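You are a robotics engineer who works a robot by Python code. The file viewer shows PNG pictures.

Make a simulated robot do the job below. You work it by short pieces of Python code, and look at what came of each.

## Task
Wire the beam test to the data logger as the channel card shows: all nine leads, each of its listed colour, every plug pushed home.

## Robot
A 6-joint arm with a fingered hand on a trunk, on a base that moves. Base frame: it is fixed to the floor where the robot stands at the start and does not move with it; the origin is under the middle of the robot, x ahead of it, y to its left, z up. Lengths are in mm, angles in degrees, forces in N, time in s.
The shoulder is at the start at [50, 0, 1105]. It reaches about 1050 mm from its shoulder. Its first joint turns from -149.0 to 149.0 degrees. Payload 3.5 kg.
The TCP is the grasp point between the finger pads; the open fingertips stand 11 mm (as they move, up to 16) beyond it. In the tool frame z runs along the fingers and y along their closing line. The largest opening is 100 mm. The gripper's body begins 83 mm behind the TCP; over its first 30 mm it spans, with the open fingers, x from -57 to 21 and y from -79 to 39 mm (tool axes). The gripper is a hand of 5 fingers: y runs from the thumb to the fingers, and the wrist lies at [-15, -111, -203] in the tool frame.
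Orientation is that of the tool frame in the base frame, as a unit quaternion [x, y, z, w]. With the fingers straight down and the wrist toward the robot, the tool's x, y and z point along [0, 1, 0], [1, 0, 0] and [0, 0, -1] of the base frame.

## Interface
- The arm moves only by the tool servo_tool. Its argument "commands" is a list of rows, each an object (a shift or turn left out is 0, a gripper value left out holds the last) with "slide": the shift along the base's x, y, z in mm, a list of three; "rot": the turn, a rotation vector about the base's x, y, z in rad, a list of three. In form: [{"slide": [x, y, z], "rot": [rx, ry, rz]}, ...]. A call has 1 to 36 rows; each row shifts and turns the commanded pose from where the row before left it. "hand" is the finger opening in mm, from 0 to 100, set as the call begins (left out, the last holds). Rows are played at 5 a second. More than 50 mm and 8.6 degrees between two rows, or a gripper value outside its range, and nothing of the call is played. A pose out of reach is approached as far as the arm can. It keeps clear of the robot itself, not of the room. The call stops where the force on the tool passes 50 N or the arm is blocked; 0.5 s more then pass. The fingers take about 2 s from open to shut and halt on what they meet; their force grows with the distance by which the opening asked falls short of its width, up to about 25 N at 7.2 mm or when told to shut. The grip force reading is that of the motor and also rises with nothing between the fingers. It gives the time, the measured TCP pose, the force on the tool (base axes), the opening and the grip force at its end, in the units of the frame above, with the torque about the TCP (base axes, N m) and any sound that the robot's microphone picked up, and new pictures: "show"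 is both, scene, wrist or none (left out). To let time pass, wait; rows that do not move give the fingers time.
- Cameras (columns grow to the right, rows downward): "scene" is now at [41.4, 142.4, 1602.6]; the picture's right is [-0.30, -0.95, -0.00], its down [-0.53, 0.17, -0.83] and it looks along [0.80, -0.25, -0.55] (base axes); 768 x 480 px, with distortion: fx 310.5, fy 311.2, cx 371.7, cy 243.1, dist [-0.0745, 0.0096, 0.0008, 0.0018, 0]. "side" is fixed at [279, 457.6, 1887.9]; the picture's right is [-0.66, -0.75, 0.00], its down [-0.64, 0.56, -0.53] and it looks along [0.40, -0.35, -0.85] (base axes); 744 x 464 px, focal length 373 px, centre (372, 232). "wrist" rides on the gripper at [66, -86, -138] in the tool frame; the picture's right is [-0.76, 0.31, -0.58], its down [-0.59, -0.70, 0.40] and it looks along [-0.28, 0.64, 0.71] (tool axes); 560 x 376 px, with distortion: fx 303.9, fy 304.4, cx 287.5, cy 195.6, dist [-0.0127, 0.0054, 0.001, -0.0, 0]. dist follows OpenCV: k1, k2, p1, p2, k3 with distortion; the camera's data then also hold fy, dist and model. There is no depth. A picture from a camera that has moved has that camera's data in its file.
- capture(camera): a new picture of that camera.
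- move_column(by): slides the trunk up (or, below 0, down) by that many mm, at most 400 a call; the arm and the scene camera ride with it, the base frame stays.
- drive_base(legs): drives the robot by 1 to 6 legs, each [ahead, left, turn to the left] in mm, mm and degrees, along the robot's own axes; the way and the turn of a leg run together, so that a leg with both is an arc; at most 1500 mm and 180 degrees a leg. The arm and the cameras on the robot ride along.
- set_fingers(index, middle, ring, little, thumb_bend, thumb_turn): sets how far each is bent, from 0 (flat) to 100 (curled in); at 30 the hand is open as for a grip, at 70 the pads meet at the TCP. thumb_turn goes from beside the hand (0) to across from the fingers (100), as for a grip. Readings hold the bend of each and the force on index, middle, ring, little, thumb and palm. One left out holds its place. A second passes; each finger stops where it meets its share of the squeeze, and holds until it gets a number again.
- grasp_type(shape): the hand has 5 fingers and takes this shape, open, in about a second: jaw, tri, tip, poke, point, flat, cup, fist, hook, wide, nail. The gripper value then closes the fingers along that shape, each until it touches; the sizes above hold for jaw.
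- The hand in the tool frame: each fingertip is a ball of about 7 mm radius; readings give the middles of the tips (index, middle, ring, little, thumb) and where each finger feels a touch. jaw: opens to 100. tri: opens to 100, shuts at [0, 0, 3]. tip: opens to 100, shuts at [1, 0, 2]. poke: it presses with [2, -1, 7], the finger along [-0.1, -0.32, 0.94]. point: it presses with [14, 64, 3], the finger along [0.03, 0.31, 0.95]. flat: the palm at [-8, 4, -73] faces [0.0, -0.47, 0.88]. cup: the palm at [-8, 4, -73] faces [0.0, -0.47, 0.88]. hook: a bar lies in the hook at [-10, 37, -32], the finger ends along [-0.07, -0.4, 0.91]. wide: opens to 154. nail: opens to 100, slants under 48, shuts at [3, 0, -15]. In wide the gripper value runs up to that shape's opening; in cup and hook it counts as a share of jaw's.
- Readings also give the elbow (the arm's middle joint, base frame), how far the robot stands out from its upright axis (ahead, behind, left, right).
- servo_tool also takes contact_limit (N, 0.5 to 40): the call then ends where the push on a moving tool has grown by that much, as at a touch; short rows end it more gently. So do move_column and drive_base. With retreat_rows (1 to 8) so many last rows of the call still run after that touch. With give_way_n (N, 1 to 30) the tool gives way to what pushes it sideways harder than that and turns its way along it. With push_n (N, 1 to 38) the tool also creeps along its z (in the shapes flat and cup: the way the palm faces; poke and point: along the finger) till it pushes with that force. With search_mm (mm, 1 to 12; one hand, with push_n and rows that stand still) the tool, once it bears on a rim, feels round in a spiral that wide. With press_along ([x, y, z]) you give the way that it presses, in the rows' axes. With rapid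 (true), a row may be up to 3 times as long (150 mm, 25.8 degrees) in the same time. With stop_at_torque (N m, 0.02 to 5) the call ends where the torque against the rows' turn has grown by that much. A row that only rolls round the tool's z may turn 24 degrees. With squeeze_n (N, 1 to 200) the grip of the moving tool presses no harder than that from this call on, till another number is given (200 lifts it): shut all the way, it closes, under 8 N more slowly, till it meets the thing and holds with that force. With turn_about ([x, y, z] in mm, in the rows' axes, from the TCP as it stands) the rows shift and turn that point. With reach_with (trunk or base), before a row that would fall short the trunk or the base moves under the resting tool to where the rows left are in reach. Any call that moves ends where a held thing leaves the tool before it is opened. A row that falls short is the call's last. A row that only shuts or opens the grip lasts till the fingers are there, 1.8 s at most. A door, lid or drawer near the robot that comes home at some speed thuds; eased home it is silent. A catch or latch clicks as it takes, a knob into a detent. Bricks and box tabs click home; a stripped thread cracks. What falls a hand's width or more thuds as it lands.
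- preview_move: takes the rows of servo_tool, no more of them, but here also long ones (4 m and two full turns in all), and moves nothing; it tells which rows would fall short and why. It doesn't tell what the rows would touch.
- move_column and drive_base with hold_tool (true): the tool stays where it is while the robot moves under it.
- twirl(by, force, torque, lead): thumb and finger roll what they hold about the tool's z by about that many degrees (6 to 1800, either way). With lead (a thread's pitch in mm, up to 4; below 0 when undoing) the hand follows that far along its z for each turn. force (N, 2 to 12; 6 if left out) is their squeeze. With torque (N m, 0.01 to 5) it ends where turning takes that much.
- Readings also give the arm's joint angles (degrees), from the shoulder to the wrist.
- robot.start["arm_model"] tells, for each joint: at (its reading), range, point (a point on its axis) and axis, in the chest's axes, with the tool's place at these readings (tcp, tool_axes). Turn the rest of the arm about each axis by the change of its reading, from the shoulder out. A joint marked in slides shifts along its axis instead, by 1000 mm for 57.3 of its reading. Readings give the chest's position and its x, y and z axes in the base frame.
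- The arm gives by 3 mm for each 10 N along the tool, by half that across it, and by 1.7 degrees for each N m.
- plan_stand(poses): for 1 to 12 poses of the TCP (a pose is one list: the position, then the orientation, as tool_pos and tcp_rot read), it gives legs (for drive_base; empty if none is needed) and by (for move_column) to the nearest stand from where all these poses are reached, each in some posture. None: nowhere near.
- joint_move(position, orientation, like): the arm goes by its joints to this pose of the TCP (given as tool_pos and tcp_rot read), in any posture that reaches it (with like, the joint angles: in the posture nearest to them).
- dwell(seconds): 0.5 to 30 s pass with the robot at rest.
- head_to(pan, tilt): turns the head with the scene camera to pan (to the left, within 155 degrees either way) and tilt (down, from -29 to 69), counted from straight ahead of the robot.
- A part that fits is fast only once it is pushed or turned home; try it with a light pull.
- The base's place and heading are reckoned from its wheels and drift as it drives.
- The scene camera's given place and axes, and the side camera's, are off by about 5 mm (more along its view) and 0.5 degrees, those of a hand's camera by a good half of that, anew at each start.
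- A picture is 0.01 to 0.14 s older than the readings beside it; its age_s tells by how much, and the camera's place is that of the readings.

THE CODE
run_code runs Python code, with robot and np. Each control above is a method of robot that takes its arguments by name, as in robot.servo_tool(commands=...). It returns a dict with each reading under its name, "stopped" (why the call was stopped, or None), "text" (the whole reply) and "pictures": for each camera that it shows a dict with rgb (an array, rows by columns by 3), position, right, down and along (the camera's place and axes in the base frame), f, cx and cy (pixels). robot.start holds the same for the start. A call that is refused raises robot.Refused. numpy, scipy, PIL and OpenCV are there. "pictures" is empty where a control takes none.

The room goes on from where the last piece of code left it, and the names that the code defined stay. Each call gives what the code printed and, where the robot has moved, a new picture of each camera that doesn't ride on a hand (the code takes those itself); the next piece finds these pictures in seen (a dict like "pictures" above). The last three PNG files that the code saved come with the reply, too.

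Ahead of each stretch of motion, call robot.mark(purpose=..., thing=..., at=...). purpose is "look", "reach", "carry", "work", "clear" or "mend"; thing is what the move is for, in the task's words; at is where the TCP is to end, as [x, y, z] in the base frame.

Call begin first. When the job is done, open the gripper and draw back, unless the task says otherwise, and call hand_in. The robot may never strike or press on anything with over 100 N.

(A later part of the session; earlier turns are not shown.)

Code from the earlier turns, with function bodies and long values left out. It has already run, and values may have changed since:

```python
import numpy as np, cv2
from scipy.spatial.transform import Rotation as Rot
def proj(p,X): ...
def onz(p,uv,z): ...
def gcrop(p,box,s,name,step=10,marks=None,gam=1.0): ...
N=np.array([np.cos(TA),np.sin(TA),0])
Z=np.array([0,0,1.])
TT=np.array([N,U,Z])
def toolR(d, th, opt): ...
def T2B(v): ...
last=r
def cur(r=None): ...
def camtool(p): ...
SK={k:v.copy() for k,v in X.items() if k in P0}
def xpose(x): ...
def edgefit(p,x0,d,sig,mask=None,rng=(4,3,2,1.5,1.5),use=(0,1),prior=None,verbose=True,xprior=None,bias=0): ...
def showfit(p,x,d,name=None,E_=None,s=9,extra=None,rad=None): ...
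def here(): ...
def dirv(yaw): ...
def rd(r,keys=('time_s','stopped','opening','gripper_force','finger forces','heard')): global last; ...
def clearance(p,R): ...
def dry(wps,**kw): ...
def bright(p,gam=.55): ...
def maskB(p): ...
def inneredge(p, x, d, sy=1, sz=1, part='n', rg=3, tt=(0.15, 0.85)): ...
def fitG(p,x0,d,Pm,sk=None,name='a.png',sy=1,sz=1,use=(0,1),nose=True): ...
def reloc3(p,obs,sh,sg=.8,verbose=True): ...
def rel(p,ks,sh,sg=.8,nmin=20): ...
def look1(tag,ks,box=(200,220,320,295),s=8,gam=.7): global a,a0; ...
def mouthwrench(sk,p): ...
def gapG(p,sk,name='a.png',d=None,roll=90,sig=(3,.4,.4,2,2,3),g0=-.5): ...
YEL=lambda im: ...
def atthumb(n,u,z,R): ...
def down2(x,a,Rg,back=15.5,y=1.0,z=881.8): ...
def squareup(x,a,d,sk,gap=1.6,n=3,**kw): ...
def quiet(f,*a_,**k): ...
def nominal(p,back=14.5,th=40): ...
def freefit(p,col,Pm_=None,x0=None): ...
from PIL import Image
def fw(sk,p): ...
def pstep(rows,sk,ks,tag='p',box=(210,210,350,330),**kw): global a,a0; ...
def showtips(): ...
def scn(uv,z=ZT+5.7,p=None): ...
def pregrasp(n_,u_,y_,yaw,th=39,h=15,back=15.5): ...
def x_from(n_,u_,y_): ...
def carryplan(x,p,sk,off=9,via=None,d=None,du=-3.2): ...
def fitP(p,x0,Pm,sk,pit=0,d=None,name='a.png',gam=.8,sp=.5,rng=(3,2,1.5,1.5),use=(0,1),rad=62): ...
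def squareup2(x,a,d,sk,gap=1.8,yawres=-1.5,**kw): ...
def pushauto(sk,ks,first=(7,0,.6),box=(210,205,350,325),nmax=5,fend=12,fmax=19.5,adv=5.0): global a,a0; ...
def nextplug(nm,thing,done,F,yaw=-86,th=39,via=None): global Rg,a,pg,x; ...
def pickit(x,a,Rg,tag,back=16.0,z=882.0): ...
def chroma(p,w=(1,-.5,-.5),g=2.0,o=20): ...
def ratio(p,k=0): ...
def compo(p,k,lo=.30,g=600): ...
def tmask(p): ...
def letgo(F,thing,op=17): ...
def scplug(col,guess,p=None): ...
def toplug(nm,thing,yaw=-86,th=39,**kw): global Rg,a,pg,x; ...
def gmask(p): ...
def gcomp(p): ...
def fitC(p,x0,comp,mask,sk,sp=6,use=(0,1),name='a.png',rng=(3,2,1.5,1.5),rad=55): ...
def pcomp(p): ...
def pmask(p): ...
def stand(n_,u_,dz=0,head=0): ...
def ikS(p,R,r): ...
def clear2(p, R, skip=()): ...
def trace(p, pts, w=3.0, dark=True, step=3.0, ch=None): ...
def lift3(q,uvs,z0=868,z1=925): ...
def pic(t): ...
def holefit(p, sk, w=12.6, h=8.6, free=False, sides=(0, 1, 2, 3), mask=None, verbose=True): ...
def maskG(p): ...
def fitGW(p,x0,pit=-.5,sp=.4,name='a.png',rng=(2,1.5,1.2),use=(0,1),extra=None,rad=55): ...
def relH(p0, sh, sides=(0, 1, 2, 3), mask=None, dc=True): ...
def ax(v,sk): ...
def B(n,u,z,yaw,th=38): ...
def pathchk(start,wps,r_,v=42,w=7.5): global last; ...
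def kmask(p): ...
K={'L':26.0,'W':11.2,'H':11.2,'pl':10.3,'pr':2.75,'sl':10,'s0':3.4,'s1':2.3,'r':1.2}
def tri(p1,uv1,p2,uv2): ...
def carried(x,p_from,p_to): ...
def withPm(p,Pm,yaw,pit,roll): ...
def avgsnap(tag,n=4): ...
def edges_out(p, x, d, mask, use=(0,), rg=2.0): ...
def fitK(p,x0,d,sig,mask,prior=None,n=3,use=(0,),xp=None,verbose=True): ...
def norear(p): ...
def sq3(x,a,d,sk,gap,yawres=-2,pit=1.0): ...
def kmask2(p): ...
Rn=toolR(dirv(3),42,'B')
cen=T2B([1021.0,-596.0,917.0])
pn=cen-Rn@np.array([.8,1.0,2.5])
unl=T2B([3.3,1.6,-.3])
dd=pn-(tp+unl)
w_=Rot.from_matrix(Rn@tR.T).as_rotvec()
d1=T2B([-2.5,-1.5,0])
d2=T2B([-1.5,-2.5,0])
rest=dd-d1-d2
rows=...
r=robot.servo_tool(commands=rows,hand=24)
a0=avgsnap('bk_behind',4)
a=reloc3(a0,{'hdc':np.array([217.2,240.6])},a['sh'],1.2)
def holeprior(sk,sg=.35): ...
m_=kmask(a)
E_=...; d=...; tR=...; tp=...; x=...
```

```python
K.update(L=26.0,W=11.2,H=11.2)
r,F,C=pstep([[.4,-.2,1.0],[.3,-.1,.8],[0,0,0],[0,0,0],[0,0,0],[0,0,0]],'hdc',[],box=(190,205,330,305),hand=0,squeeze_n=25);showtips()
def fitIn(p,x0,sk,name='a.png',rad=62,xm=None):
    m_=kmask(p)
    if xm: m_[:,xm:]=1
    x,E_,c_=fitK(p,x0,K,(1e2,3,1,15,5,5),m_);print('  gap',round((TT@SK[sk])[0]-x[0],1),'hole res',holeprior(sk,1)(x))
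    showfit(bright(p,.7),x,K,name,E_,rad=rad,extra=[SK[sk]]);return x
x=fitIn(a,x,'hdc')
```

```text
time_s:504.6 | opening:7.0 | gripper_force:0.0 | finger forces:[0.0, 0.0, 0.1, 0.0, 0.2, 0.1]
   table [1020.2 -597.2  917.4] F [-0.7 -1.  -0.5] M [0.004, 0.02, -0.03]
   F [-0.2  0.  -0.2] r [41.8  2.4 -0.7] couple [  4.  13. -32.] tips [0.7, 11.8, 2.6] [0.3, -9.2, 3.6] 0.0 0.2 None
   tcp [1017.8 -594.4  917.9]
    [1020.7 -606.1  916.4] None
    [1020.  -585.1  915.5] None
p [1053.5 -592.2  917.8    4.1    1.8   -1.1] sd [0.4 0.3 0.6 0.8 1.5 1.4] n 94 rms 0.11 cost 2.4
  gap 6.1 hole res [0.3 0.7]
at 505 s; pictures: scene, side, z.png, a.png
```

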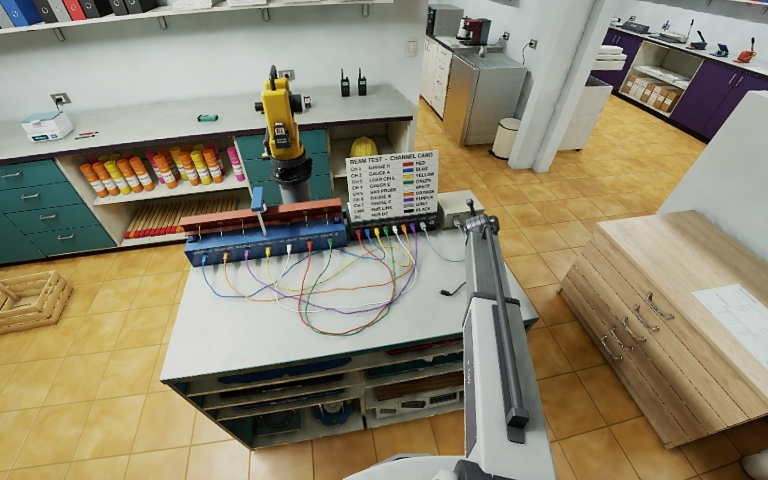

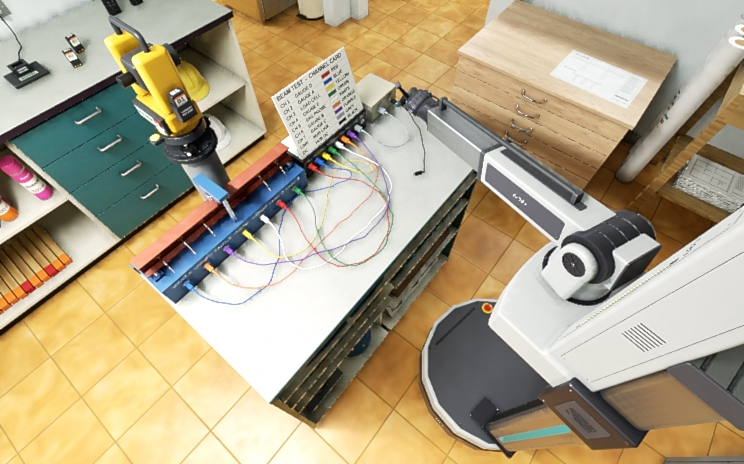

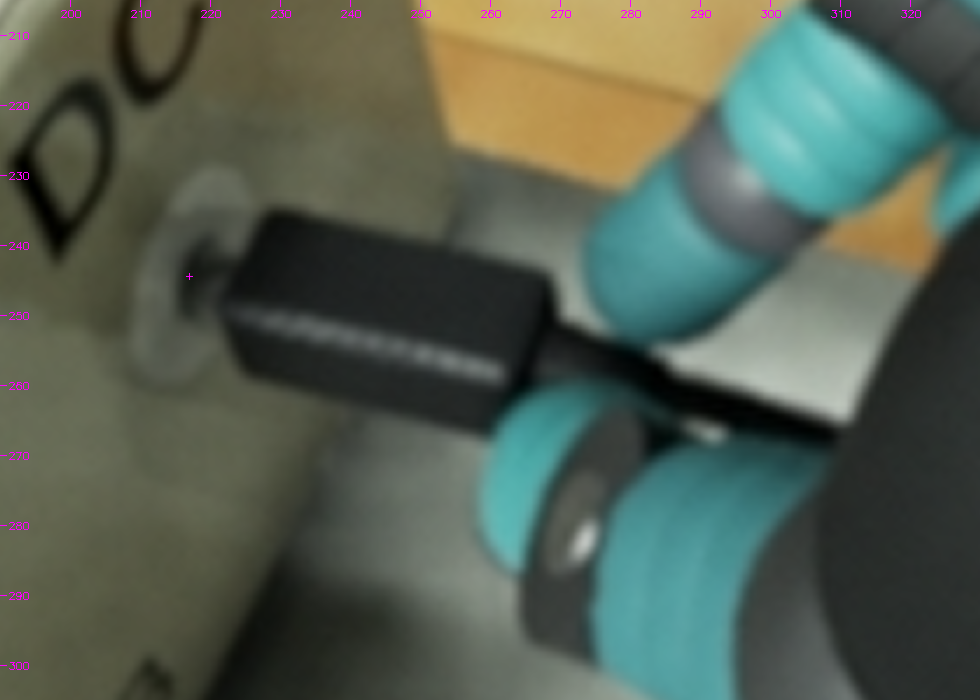

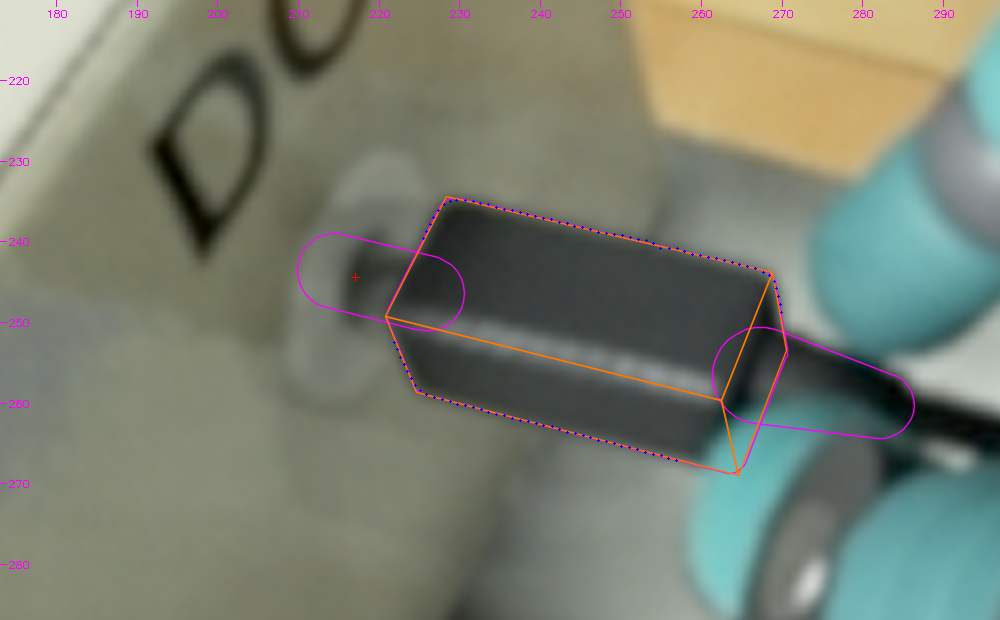

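```python
robot.mark(purpose='work',thing='push the black plug home in HUB DC',at=[float(v) for v in cur()[0]+T2B([8,1,.6])])
r,F,C=pstep([[.3,.5,.4],[.3,.4,.3],[.3,0,0],[.3,0,0]],'hdc',[],box=(190,205,330,305),hand=0,squeeze_n=25);showtips()
x=fitIn(a,x,'hdc',xm=272)
```

```text
time_s:506.0 | opening:0.0 | gripper_force:22.2 | finger forces:[17.9, 0.1, 0.0, 0.0, 0.0, 0.0]
   table [1020.3 -596.6  917.4] F [-1.7 -0.9  1. ] M [0.013, 0.018, 0.0]
   F [-1.7 -0.9  1. ] r [42.   2.6 -2.1] couple [13. 56. 34.] tips [2.6, 2.8, 0.1] [0.6, -3.7, 2.3] 17.9 0.0 [[2.8, 2.6, 5.6], None, None, None, None]
   tcp [1017.6 -594.6  919.3]
    [1019.8 -597.3  921. ] [1023.6 -596.8  917. ]
    [1019.4 -590.8  918. ] None
p [1052.4 -592.   917.6    0.8    3.5   -4.6] sd [0.6 0.5 1.  1.4 2.6 1.3] n 80 rms 0.12 cost 2.2
  gap 7.2 hole res [0.1 0.9]
at 506 s; pictures: scene, side, z.png, a.png
```

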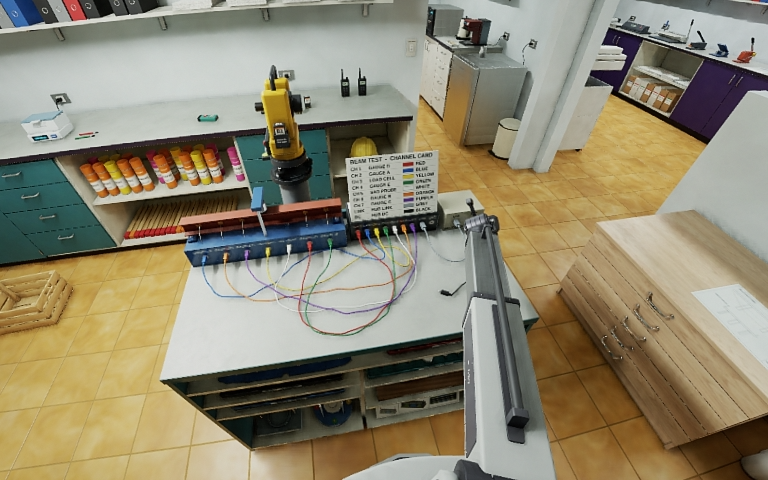

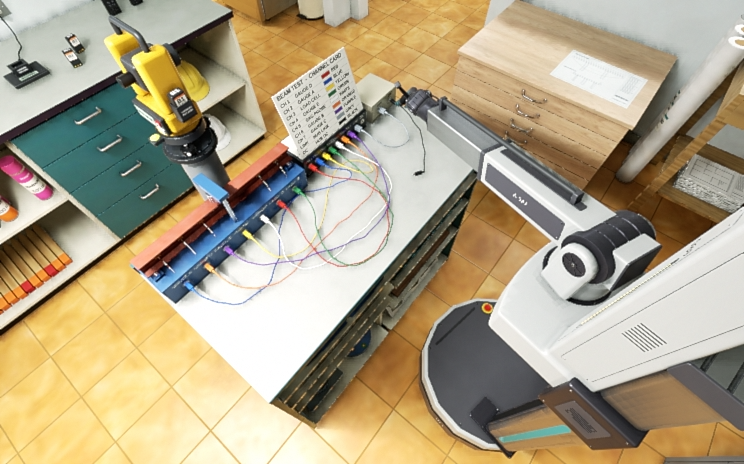

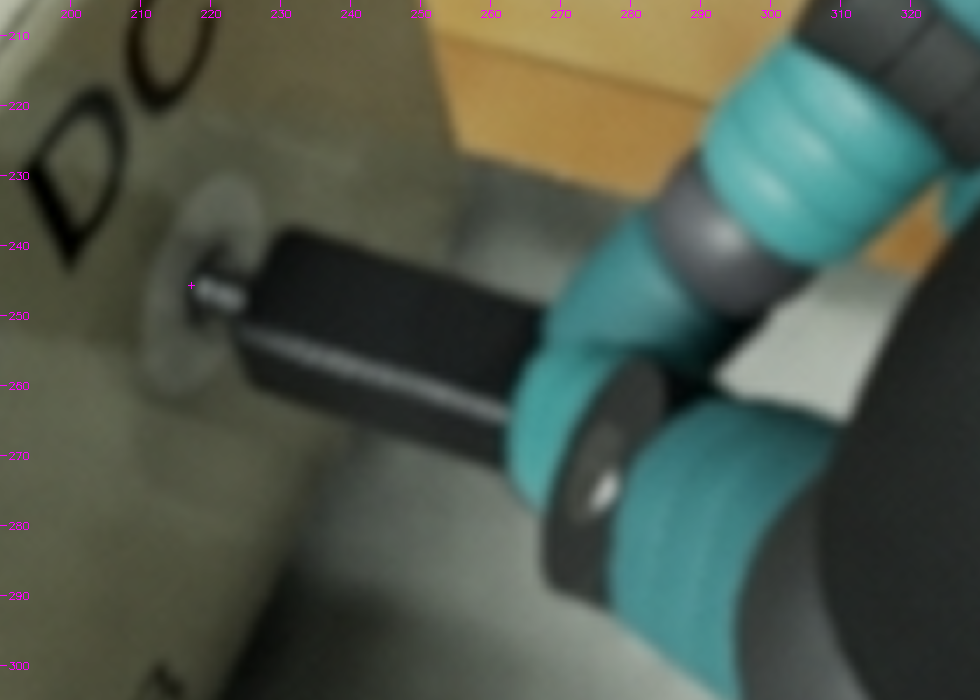

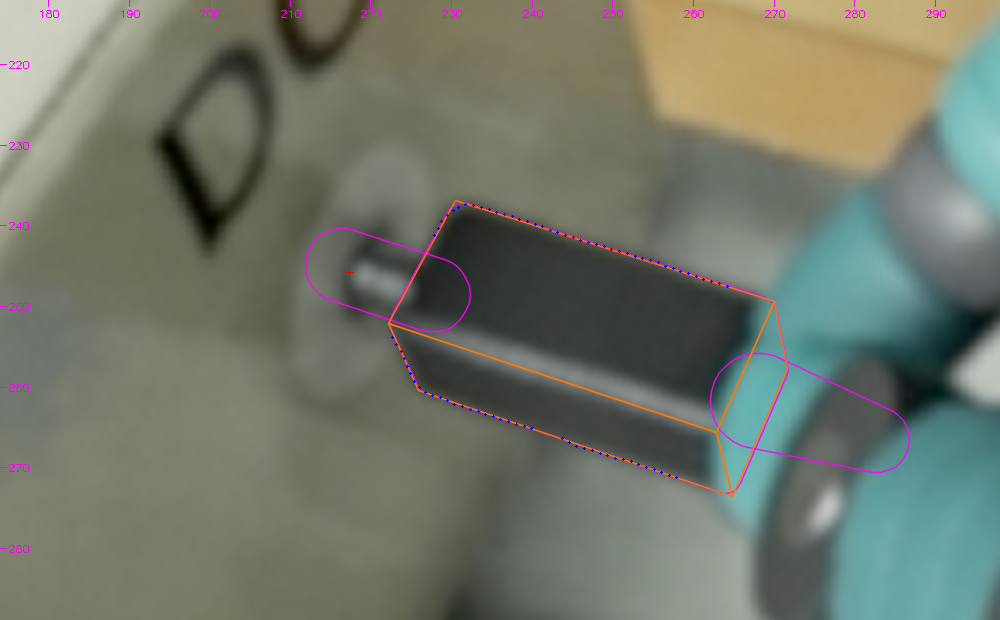

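```python
r,F,C=pstep([[2,0,0],[2,-.1,.4],[2,-.1,.5]],'hdc',[],box=(200,205,340,305));showtips()
x0=x.copy();x0[0]+=2.2
x=fitIn(a,x0,'hdc',xm=272)
```

```text
time_s:507.1 | opening:0.0 | gripper_force:25.5 | finger forces:[22.4, 0.0, 0.0, 0.0, 24.3, 0.0]
   table [1022.6 -597.   919.2] F [-14.   -1.1   1.7] M [0.058, 0.091, -0.06]
   F [-14.   -1.1   1.7] r [39.3  3.5 -2.5] couple [ 54. 122. -67.] tips [2.3, 3.1, -0.4] [-1.5, -3.1, 2.2] 22.4 24.3 [[2.7, 4.3, 5.8], None, None, None, [0.3, -2.0, 8.0]]
   tcp [1020.3 -595.5  919.7]
    [1021.9 -598.5  921.5] [1026.4 -599.5  917.2]
    [1020.5 -592.3  917.1] [1025.8 -593.2  914. ]
p [1053.6 -592.   917.4    3.5    5.3  -10.3] sd [0.5 0.5 1.  1.3 2.4 1.1] n 79 rms 0.12 cost 2.2
  gap 6.0 hole res [0.4 0.8]
at 507 s; pictures: scene, side, z.png, a.png
```

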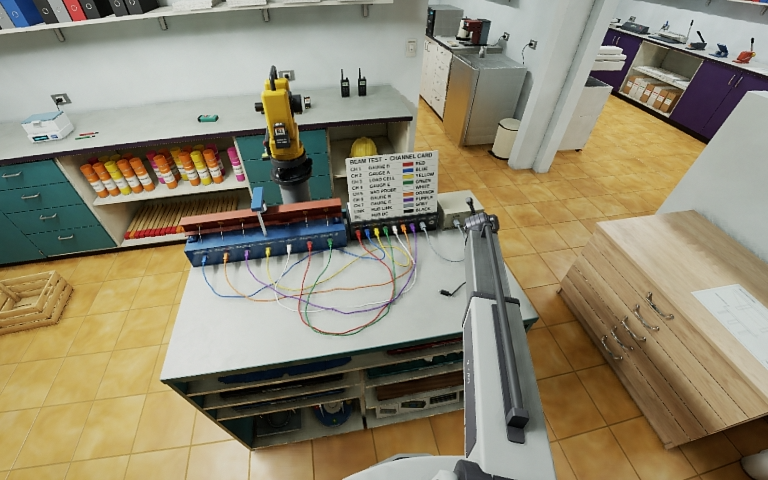

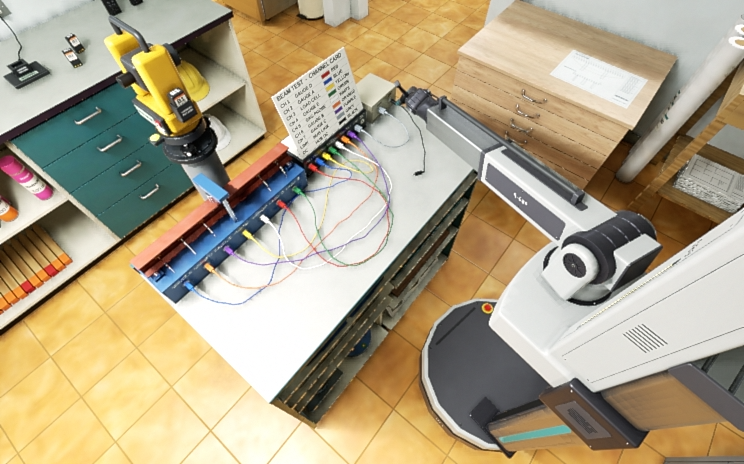

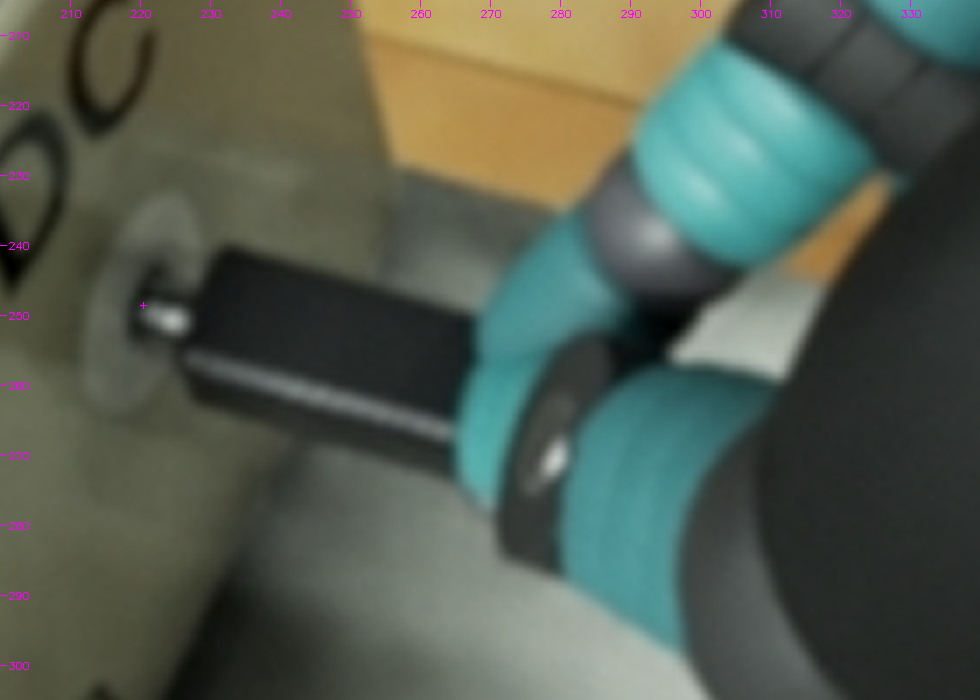

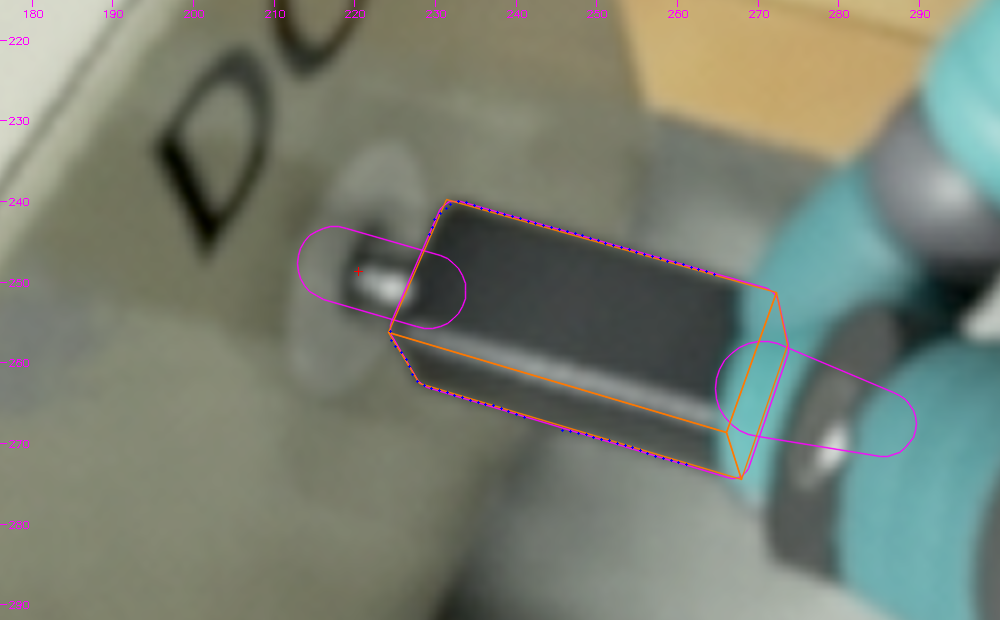

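```python
r,F,C=pstep([[0,.7,1.4],[0,.6,1.2]],'hdc',[],box=(200,205,340,305));showtips()
x0=x.copy();x0[0]+=.5;x0[4]-=3
x=fitIn(a,x0,'hdc',xm=272)
```

```text
time_s:508.9 | opening:0.0 | gripper_force:25.2 | finger forces:[23.2, 0.0, 0.1, 0.0, 23.2, 0.0]
   table [1022.  -596.5  921.3] F [-11.9  -2.5   0.2] M [-0.021, 0.106, -0.07]
   F [-11.9  -2.5   0.2] r [39.5  1.4 -5.8] couple [-7. 44. 10.] tips [2.3, 3.1, -0.4] [-2.2, -2.8, 3.1] 23.2 23.2 [[2.4, 5.6, 5.5], None, None, None, [-1.3, -2.5, 7.6]]
   tcp [1020.1 -593.4  923. ]
    [1021.7 -596.4  924.8] [1025.8 -598.7  920.5]
    [1020.4 -590.6  919.3] [1024.  -590.7  916.5]
p [1053.3 -591.2  917.6    3.2    1.9  -14.3] sd [0.5 0.5 1.  1.3 2.5 0.9] n 79 rms 0.15 cost 3.2
  gap 6.3 hole res [1.1 0.6]
at 509 s; pictures: scene, side, z.png, a.png
```

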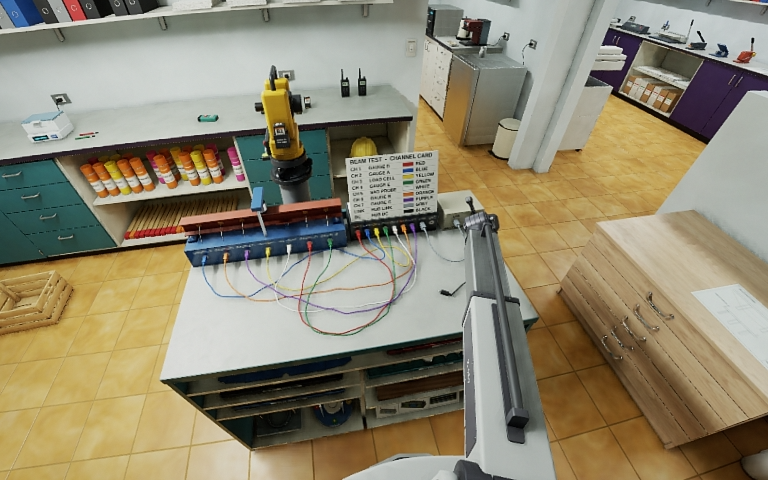

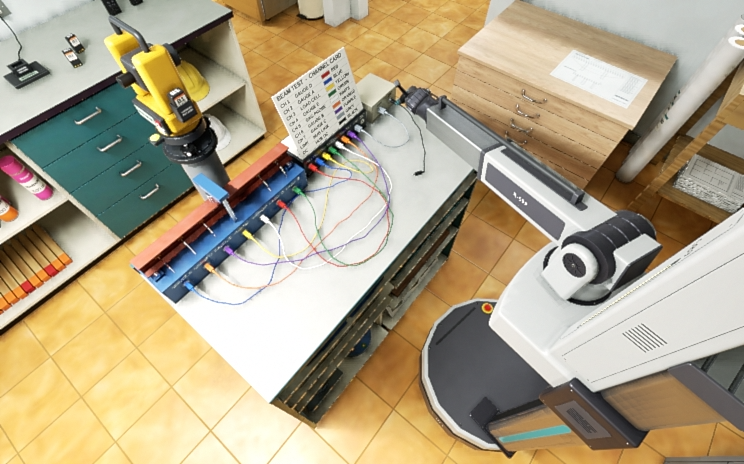

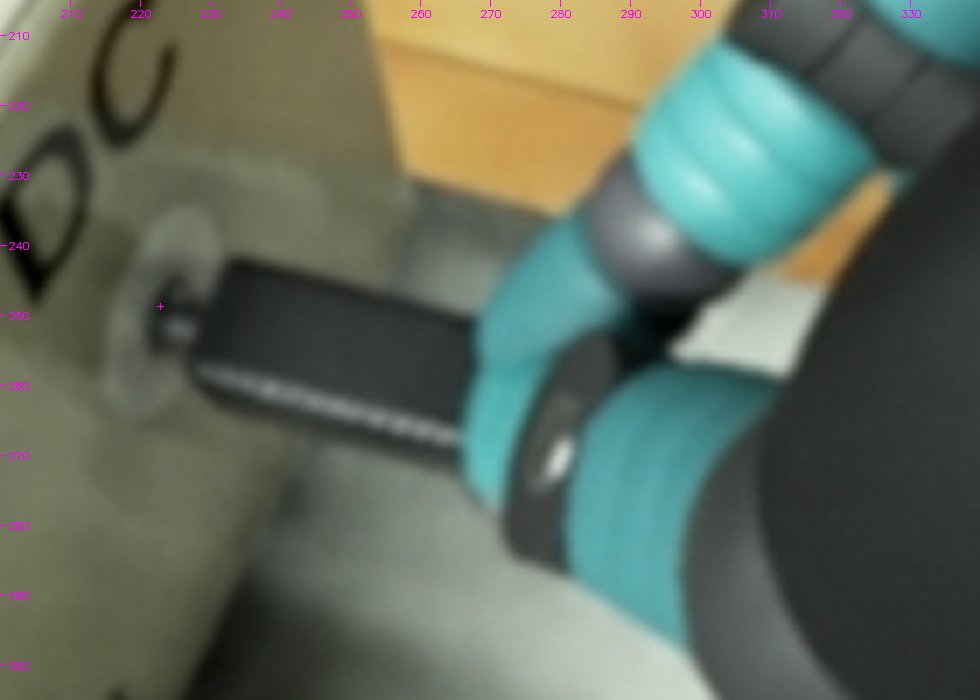

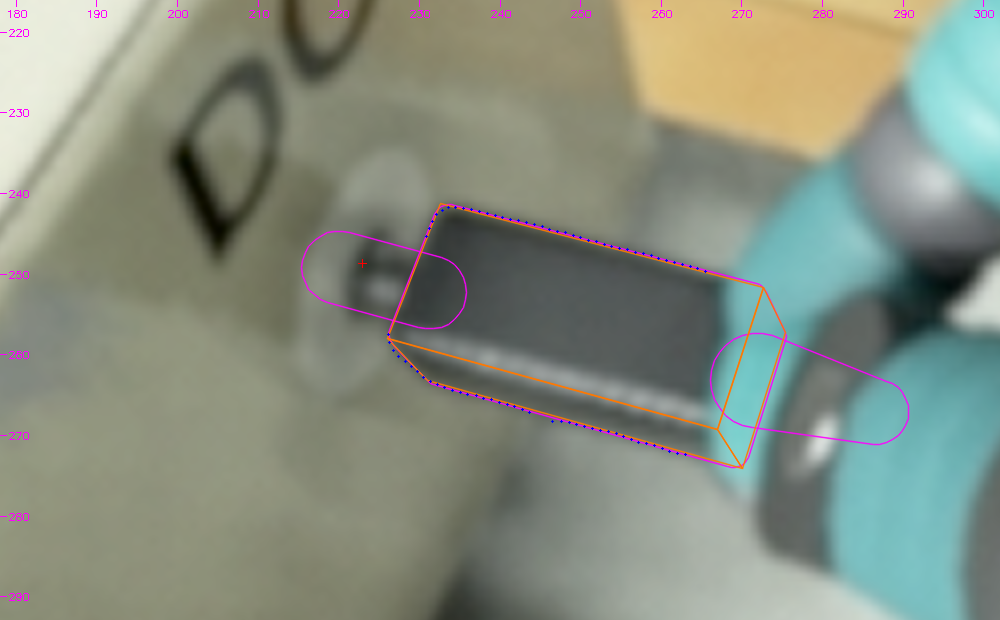

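```python
r,F,C=pstep([[1.3,0,.4],[1.7,0,.2],[1.5,0,0]],'hdc',[],box=(200,205,340,305));showtips()
x0=x.copy();x0[0]+=(5.5 if r.get('heard') else .8)
x=fitIn(a,x0,'hdc',xm=272)
```

```text
time_s:510.0 | opening:0.0 | gripper_force:25.0 | finger forces:[24.5, 0.0, 0.0, 0.0, 24.4, 0.1] | heard:snap
   table [1028.4 -595.7  923.5] F [-11.1  -1.4   1. ] M [0.014, 0.13, -0.05]
   F [-11.1  -1.4   1. ] r [34.7  1.2 -6.8] couple [ 22.  89. -14.] tips [3.1, 2.0, 0.2] [-2.2, -2.8, 3.1] 24.5 24.4 [[2.5, 3.4, 6.2], None, None, None, [-1.2, -2.8, 9.7]]
   tcp [1024.9 -593.2  924. ]
    [1027.4 -595.   925.9] [1031.  -596.2  921. ]
    [1025.1 -590.3  920.2] [1030.3 -590.1  915.9]
p [1057.2 -590.9  917.7    3.     1.5  -19.8] sd [0.6 0.5 0.9 1.7 3.3 0.9] n 73 rms 0.14 cost 3.2
  gap 2.4 hole res [1.2 0.6]
at 510 s; pictures: scene, side, z.png, a.png
```

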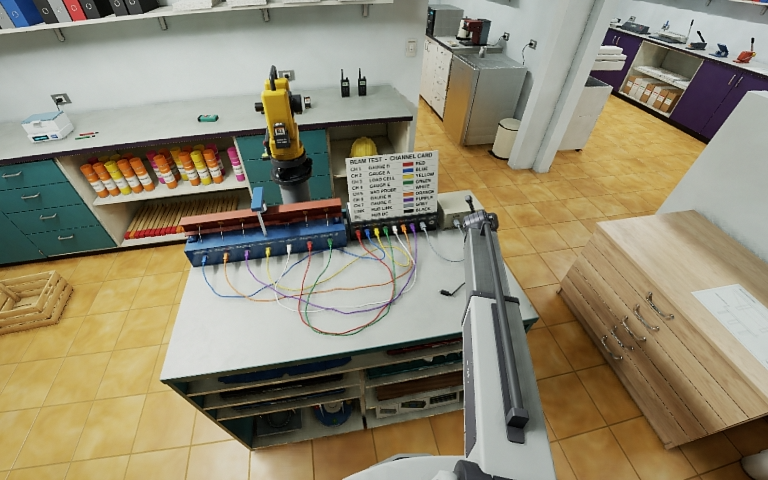

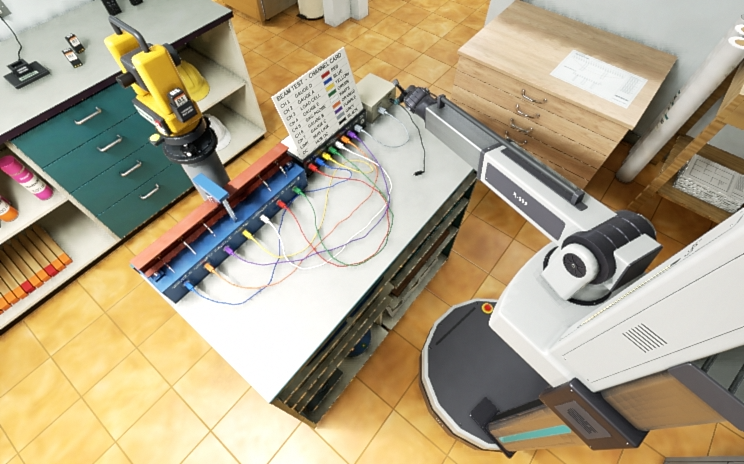

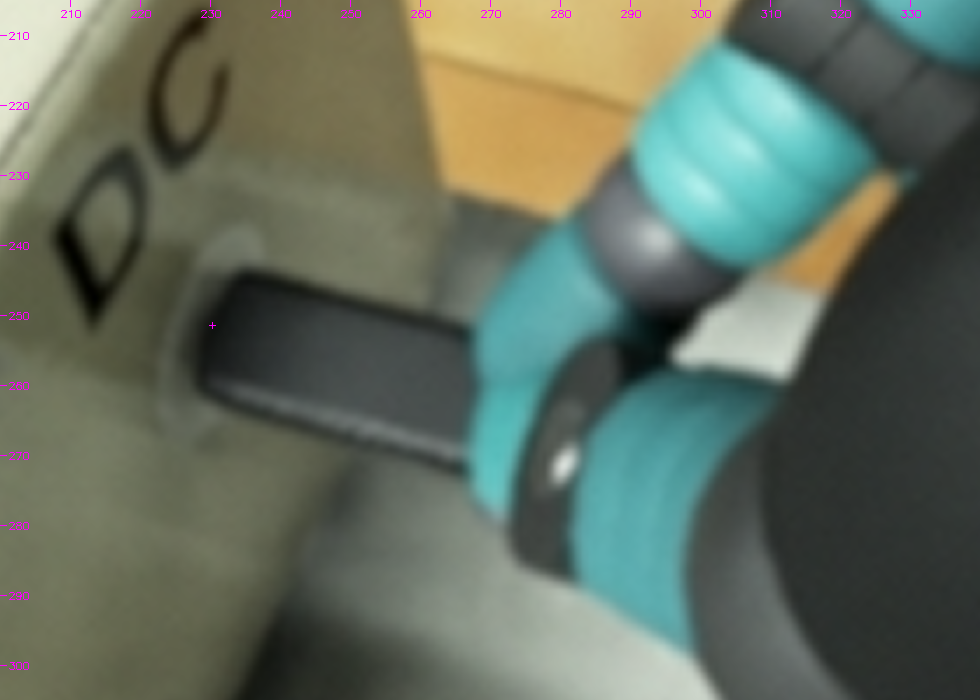

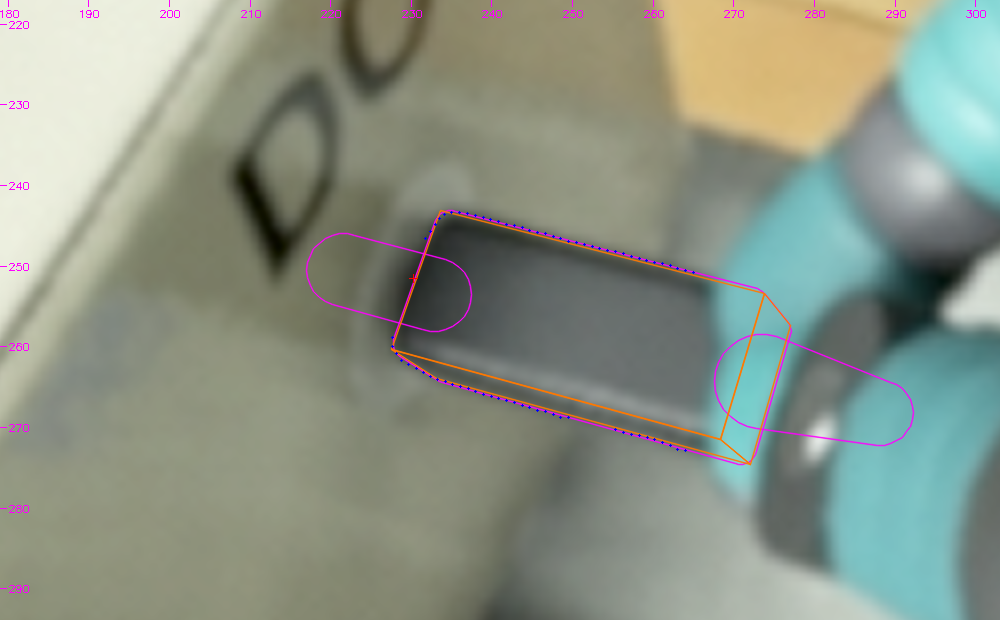

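```python
a_s=a;x_s=x
r,F,C=pstep([[1.2,0,.5],[1.3,0,.3]],'hdc',[],box=(200,205,340,305));showtips()
x=fitIn(a,x_s,'hdc',xm=272,name='a.png')
Image.fromarray(np.hstack([gcrop(bright(p_,.7),(205,225,260,280),10,None) for p_ in (a_s,a)])).save('z.png')
```

```text
time_s:510.8 | opening:0.0 | gripper_force:25.3 | finger forces:[23.9, 0.0, 0.1, 0.1, 26.2, 0.0]
   table [1028.7 -595.6  924.9] F [-14.1  -1.4   2.2] M [0.01, 0.11, -0.06]
   F [-14.1  -1.4   2.2] r [33.7  1.6 -9.1] couple [ 19.  56. -37.] tips [3.1, 2.0, 0.2] [-3.3, -3.3, 3.3] 23.9 26.2 [[1.2, 3.5, 6.4], None, None, None, [-2.5, -2.6, 9.2]]
   tcp [1025.9 -593.6  926.3]
    [1028.4 -595.5  928.2] [1031.2 -596.8  922.3]
    [1025.4 -590.3  921.7] [1030.  -590.8  917.8]
p [1057.9 -591.8  918.2    2.4   -1.3  -19.8] sd [0.6 0.5 0.9 1.8 3.4 0.9] n 69 rms 0.16 cost 3.0
  gap 1.7 hole res [0.3 0.9]
at 511 s; pictures: scene, side, a.png, z.png
```

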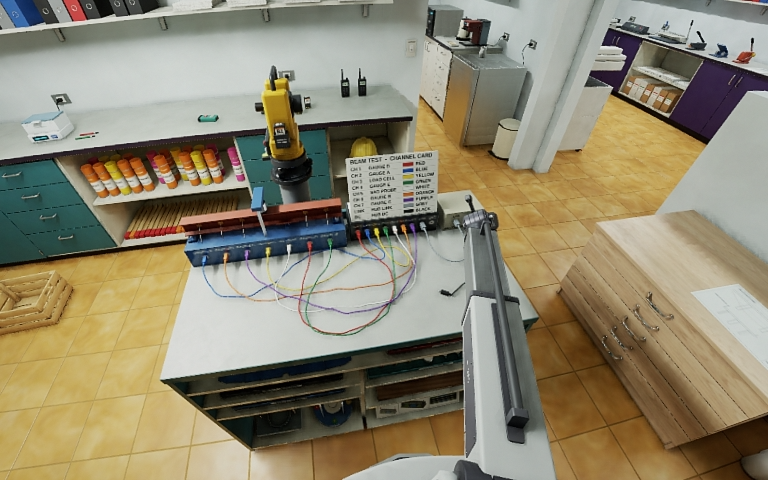

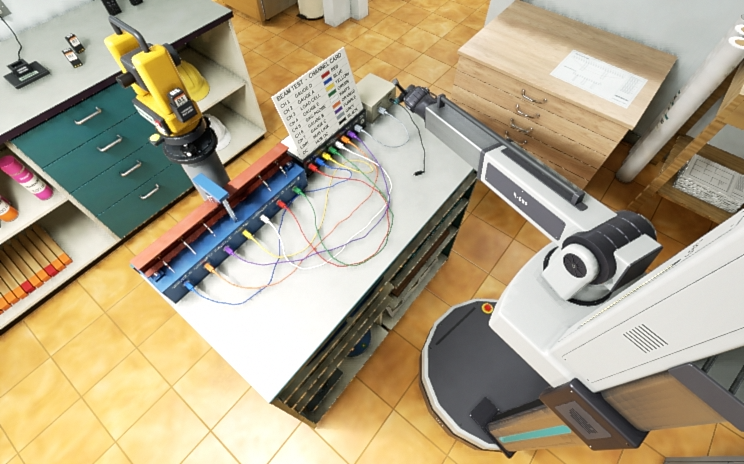

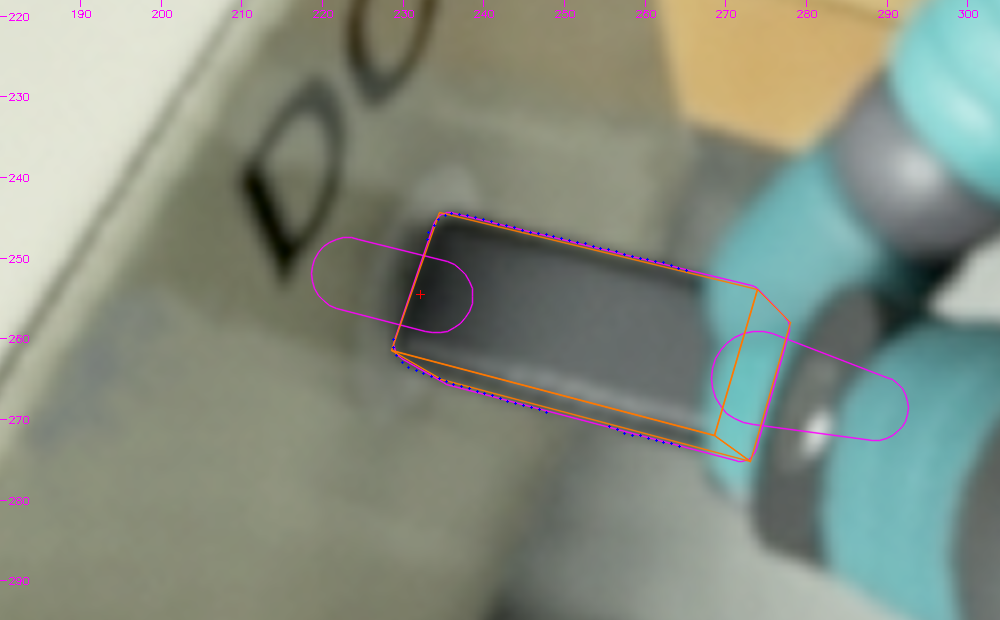

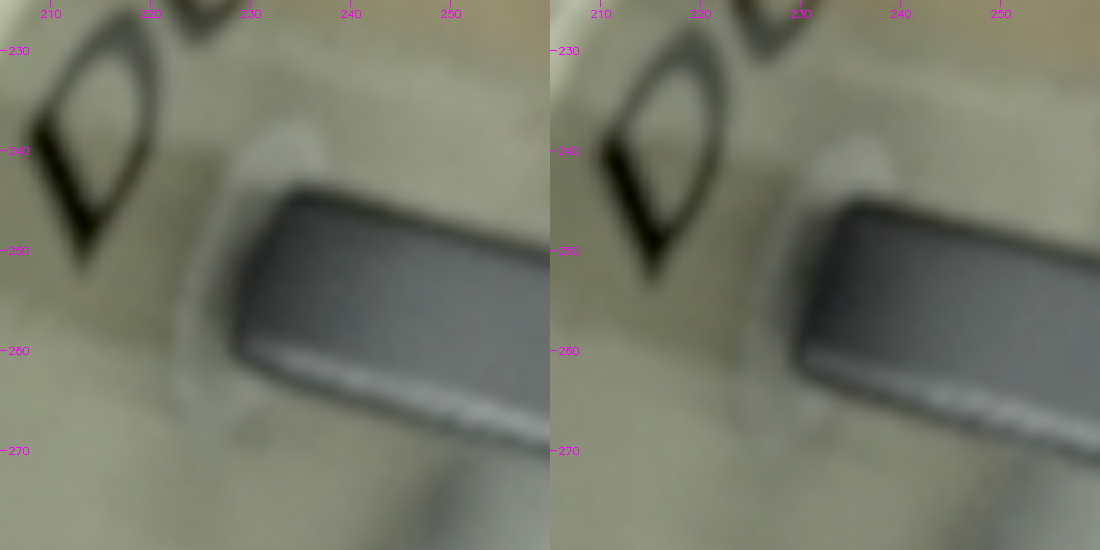

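```python
r=letgo(F,'black lead, plug in HUB DC',op=24)
a0=avgsnap('bk_after',3);a=rel(a0,[],a['sh'])
x=fitIn(a,np.r_[TT@SK['hdc']+[-1,0,0],2,0,-18],'hdc',rad=75)
p1=robot.capture(camera='scene')['pictures']['scene'];p2=robot.capture(camera='side')['pictures']['side']
Image.fromarray(np.hstack([gcrop(p1,(425,268,475,313),11,None),gcrop(p2,(398,145,448,190),11,None)])).save('b.png')
```

```text
time_s:512.6 | opening:23.6 | gripper_force:0.0 | finger forces:[0.0, 0.0, 0.0, 0.0, 0.0, 0.1]
   table [1010.5 -594.9  944.1] F [-0.1 -0.5 -0.7] M [0.028, -0.015, -0.04]
bk_after [1058.2 -590.   916.5    3.2    1.6  -17.6] sd [0.5 0.4 0.8 1.3 2.7 0.8] n 79 rms 0.27 cost 9.6
  gap 1.4 hole res [ 2.1 -0.7]
at 513 s; pictures: scene, side, a.png, b.png
```

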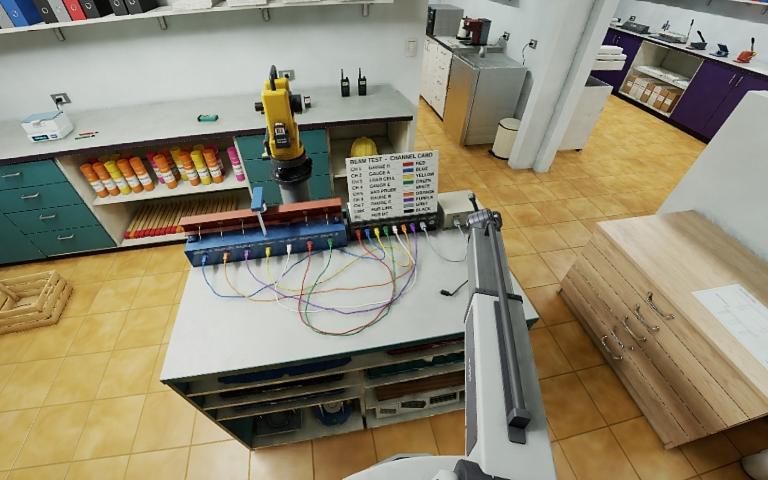

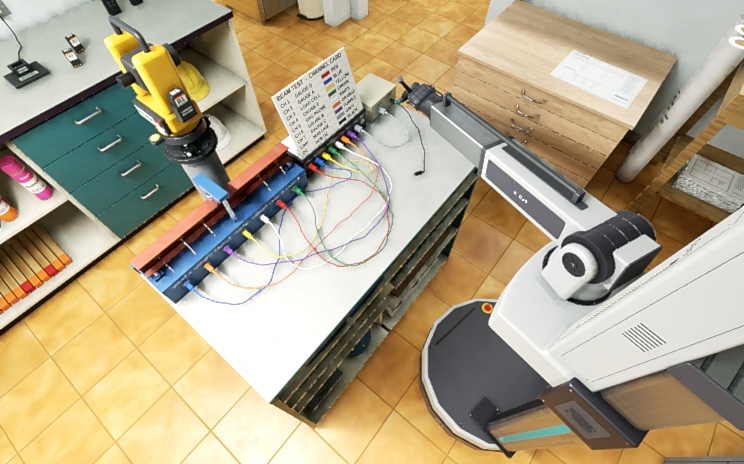

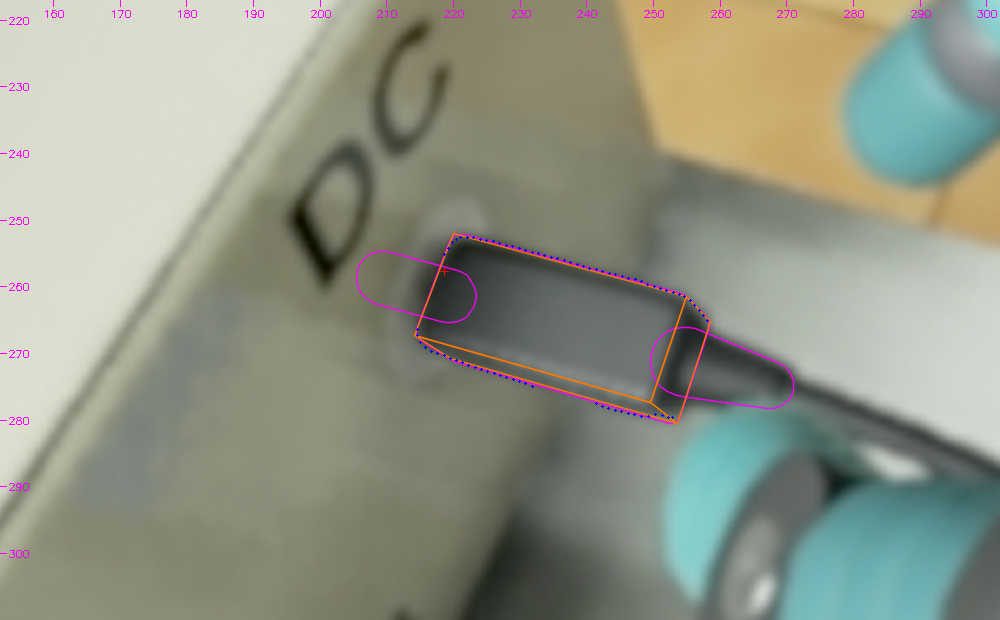

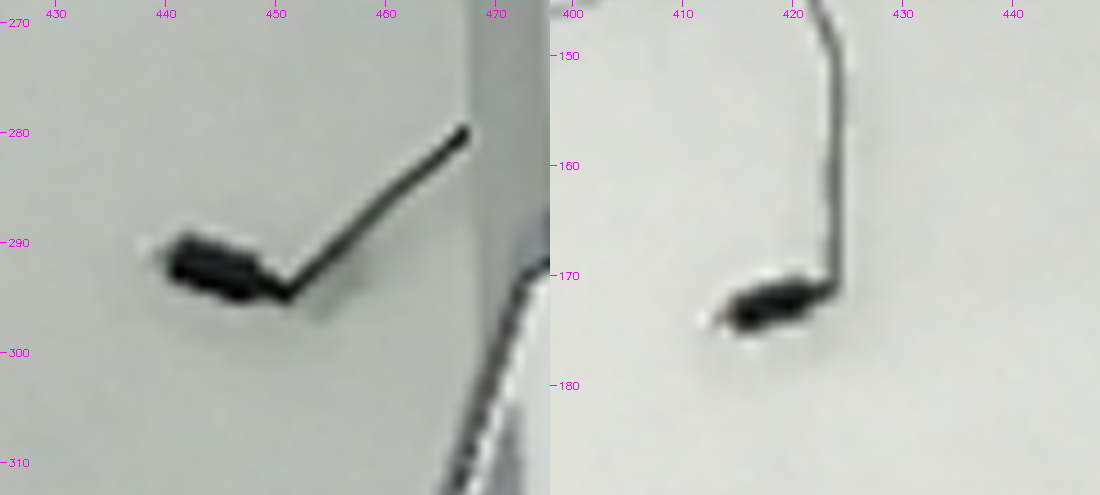

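```python
for uv in [(440.3,291),(448,293.6)]: print('scene',TT@onz(p1,uv,878))
for uv in [(414,173.7),(421.3,171.6)]: print('side',TT@onz(p2,uv,878))
# bias check on the first black plug (true centre 687.2,338.9 at this stand)
print('scene bias',TT@onz(sc0,(204.3,356.3),878) if 'sc0' in globals() else '', 'side',TT@onz(p2,(289.6,352.6),878))
print('scene on 1st plug',TT@onz(p1,(204.2,356.3),878))
for k in ('link','ch7','hlink'):
    X=SK[k]-N*13;print(k,proj(p1,X),proj(p2,X))
Image.fromarray(np.hstack([gcrop(p1,(405,210,470,240),8,None,marks=proj(p1,[SK[k]-N*13 for k in SK])),gcrop(p2,(335,105,400,135),8,None,marks=proj(p2,[SK[k]-N*13 for k in SK]))])).save('a.png')
```

```text
scene [ 779.1 -364.3  878. ]
scene [ 764.7 -385.   878. ]
side [ 783.9 -378.9  878. ]
side [ 769.1 -403.1  878. ]
scene bias  side [686.5 336.7 878. ]
scene on 1st plug [686.  349.1 878. ]
link [[423.7 224.6]] [[357.1 130.2]]
ch7 [[413.6 225.8]] [[350.2 136. ]]
hlink [[457.7 221.9]] [[380.7 112.4]]
at 513 s; pictures: a.png
```

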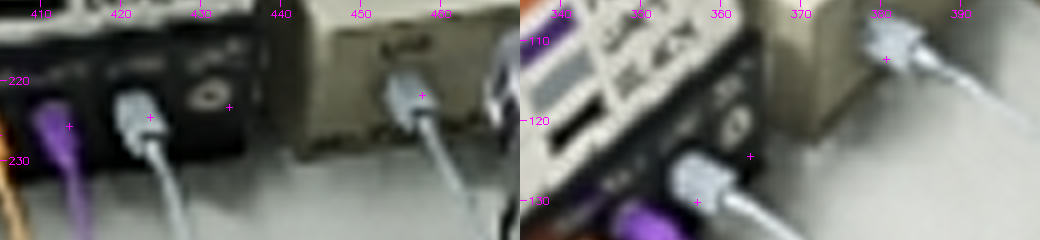

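```python
for yaw in (57,60,63,66):
    for th in (38,41):
        pg,Rg=pregrasp(771,-383.5,57,yaw,th,back=17);print(yaw,th,np.round(TT@pg,1),ikS(pg,Rg,last),ikS(pg-Z*15,Rg,last))
pg,Rg=pregrasp(771,-383.5,57,62,40,back=17)
wps=[B(965,-565,980,12,41),B(825,-435,940,56,40),(pg,Rg)]
dry(wps)
print(robot.start['arm_model']['joints'][3] if 'joints' in robot.start['arm_model'] else robot.start['arm_model'].keys())
```

```text
57 38 [ 767.2 -387.5  896.8] m-2 L474 q[21,71,51,-38,-18] m-0 L479 q[21,69,53,-37,-20]
57 41 [ 767.1 -387.6  896.8] m-1 L476 q[22,70,56,-39,-21] m1 L481 q[22,68,57,-38,-23]
60 38 [ 767.2 -387.6  896.8] m0 L480 q[22,71,52,-41,-21] m2 L486 q[22,69,54,-40,-23]
60 41 [ 767.2 -387.7  896.8] m1 L483 q[23,70,56,-42,-23] m3 L489 q[23,68,58,-41,-25]
63 38 [ 767.3 -387.7  896.8] m3 L488 q[22,71,53,-44,-24] m4 L493 q[22,70,54,-43,-26]
63 41 [ 767.3 -387.8  896.8] m4 L491 q[23,70,57,-45,-26] m5 L496 q[23,69,58,-44,-28]
66 38 [ 767.4 -387.8  896.8] m5 L495 q[23,71,54,-47,-26] m7 L500 q[23,70,55,-46,-28]
66 41 [ 767.3 -387.9  896.8] m6 L499 q[24,71,57,-48,-28] m8 L504 q[24,69,58,-47,-30]
11 [(51.7, 'hub', 0), (79.8, 'hub', 0), (99.1, 'table', 6), (95.7, 'table', 6), (90.1, 'table', 6), (82.7, 'table', 6), (73.9, 'table', 6), (64.1, 'table', 6), (50.4, 'table', 6), (28.6, 'table', 6), (17.9, 'table', 6)]
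[[-27, -32, 90], [8, -29, 45], [40, -37, 2], [54, -44, -21], [55, -44, -24]] margin 2
every row is in reach
fingertips at the last pose, as now bent (base frame): [[844.0, -244.0, 894.0], [806.0, -264.0, 916.0], [796.0, -278.0, 914.0], [793.0, -290.0, 914.0], [807.0, -233.0, 895.0]]
dict_keys(['at', 'range', 'point', 'axis', 'slides', 'tcp', 'tool_axes'])
at 513 s; pictures: scene, side
```

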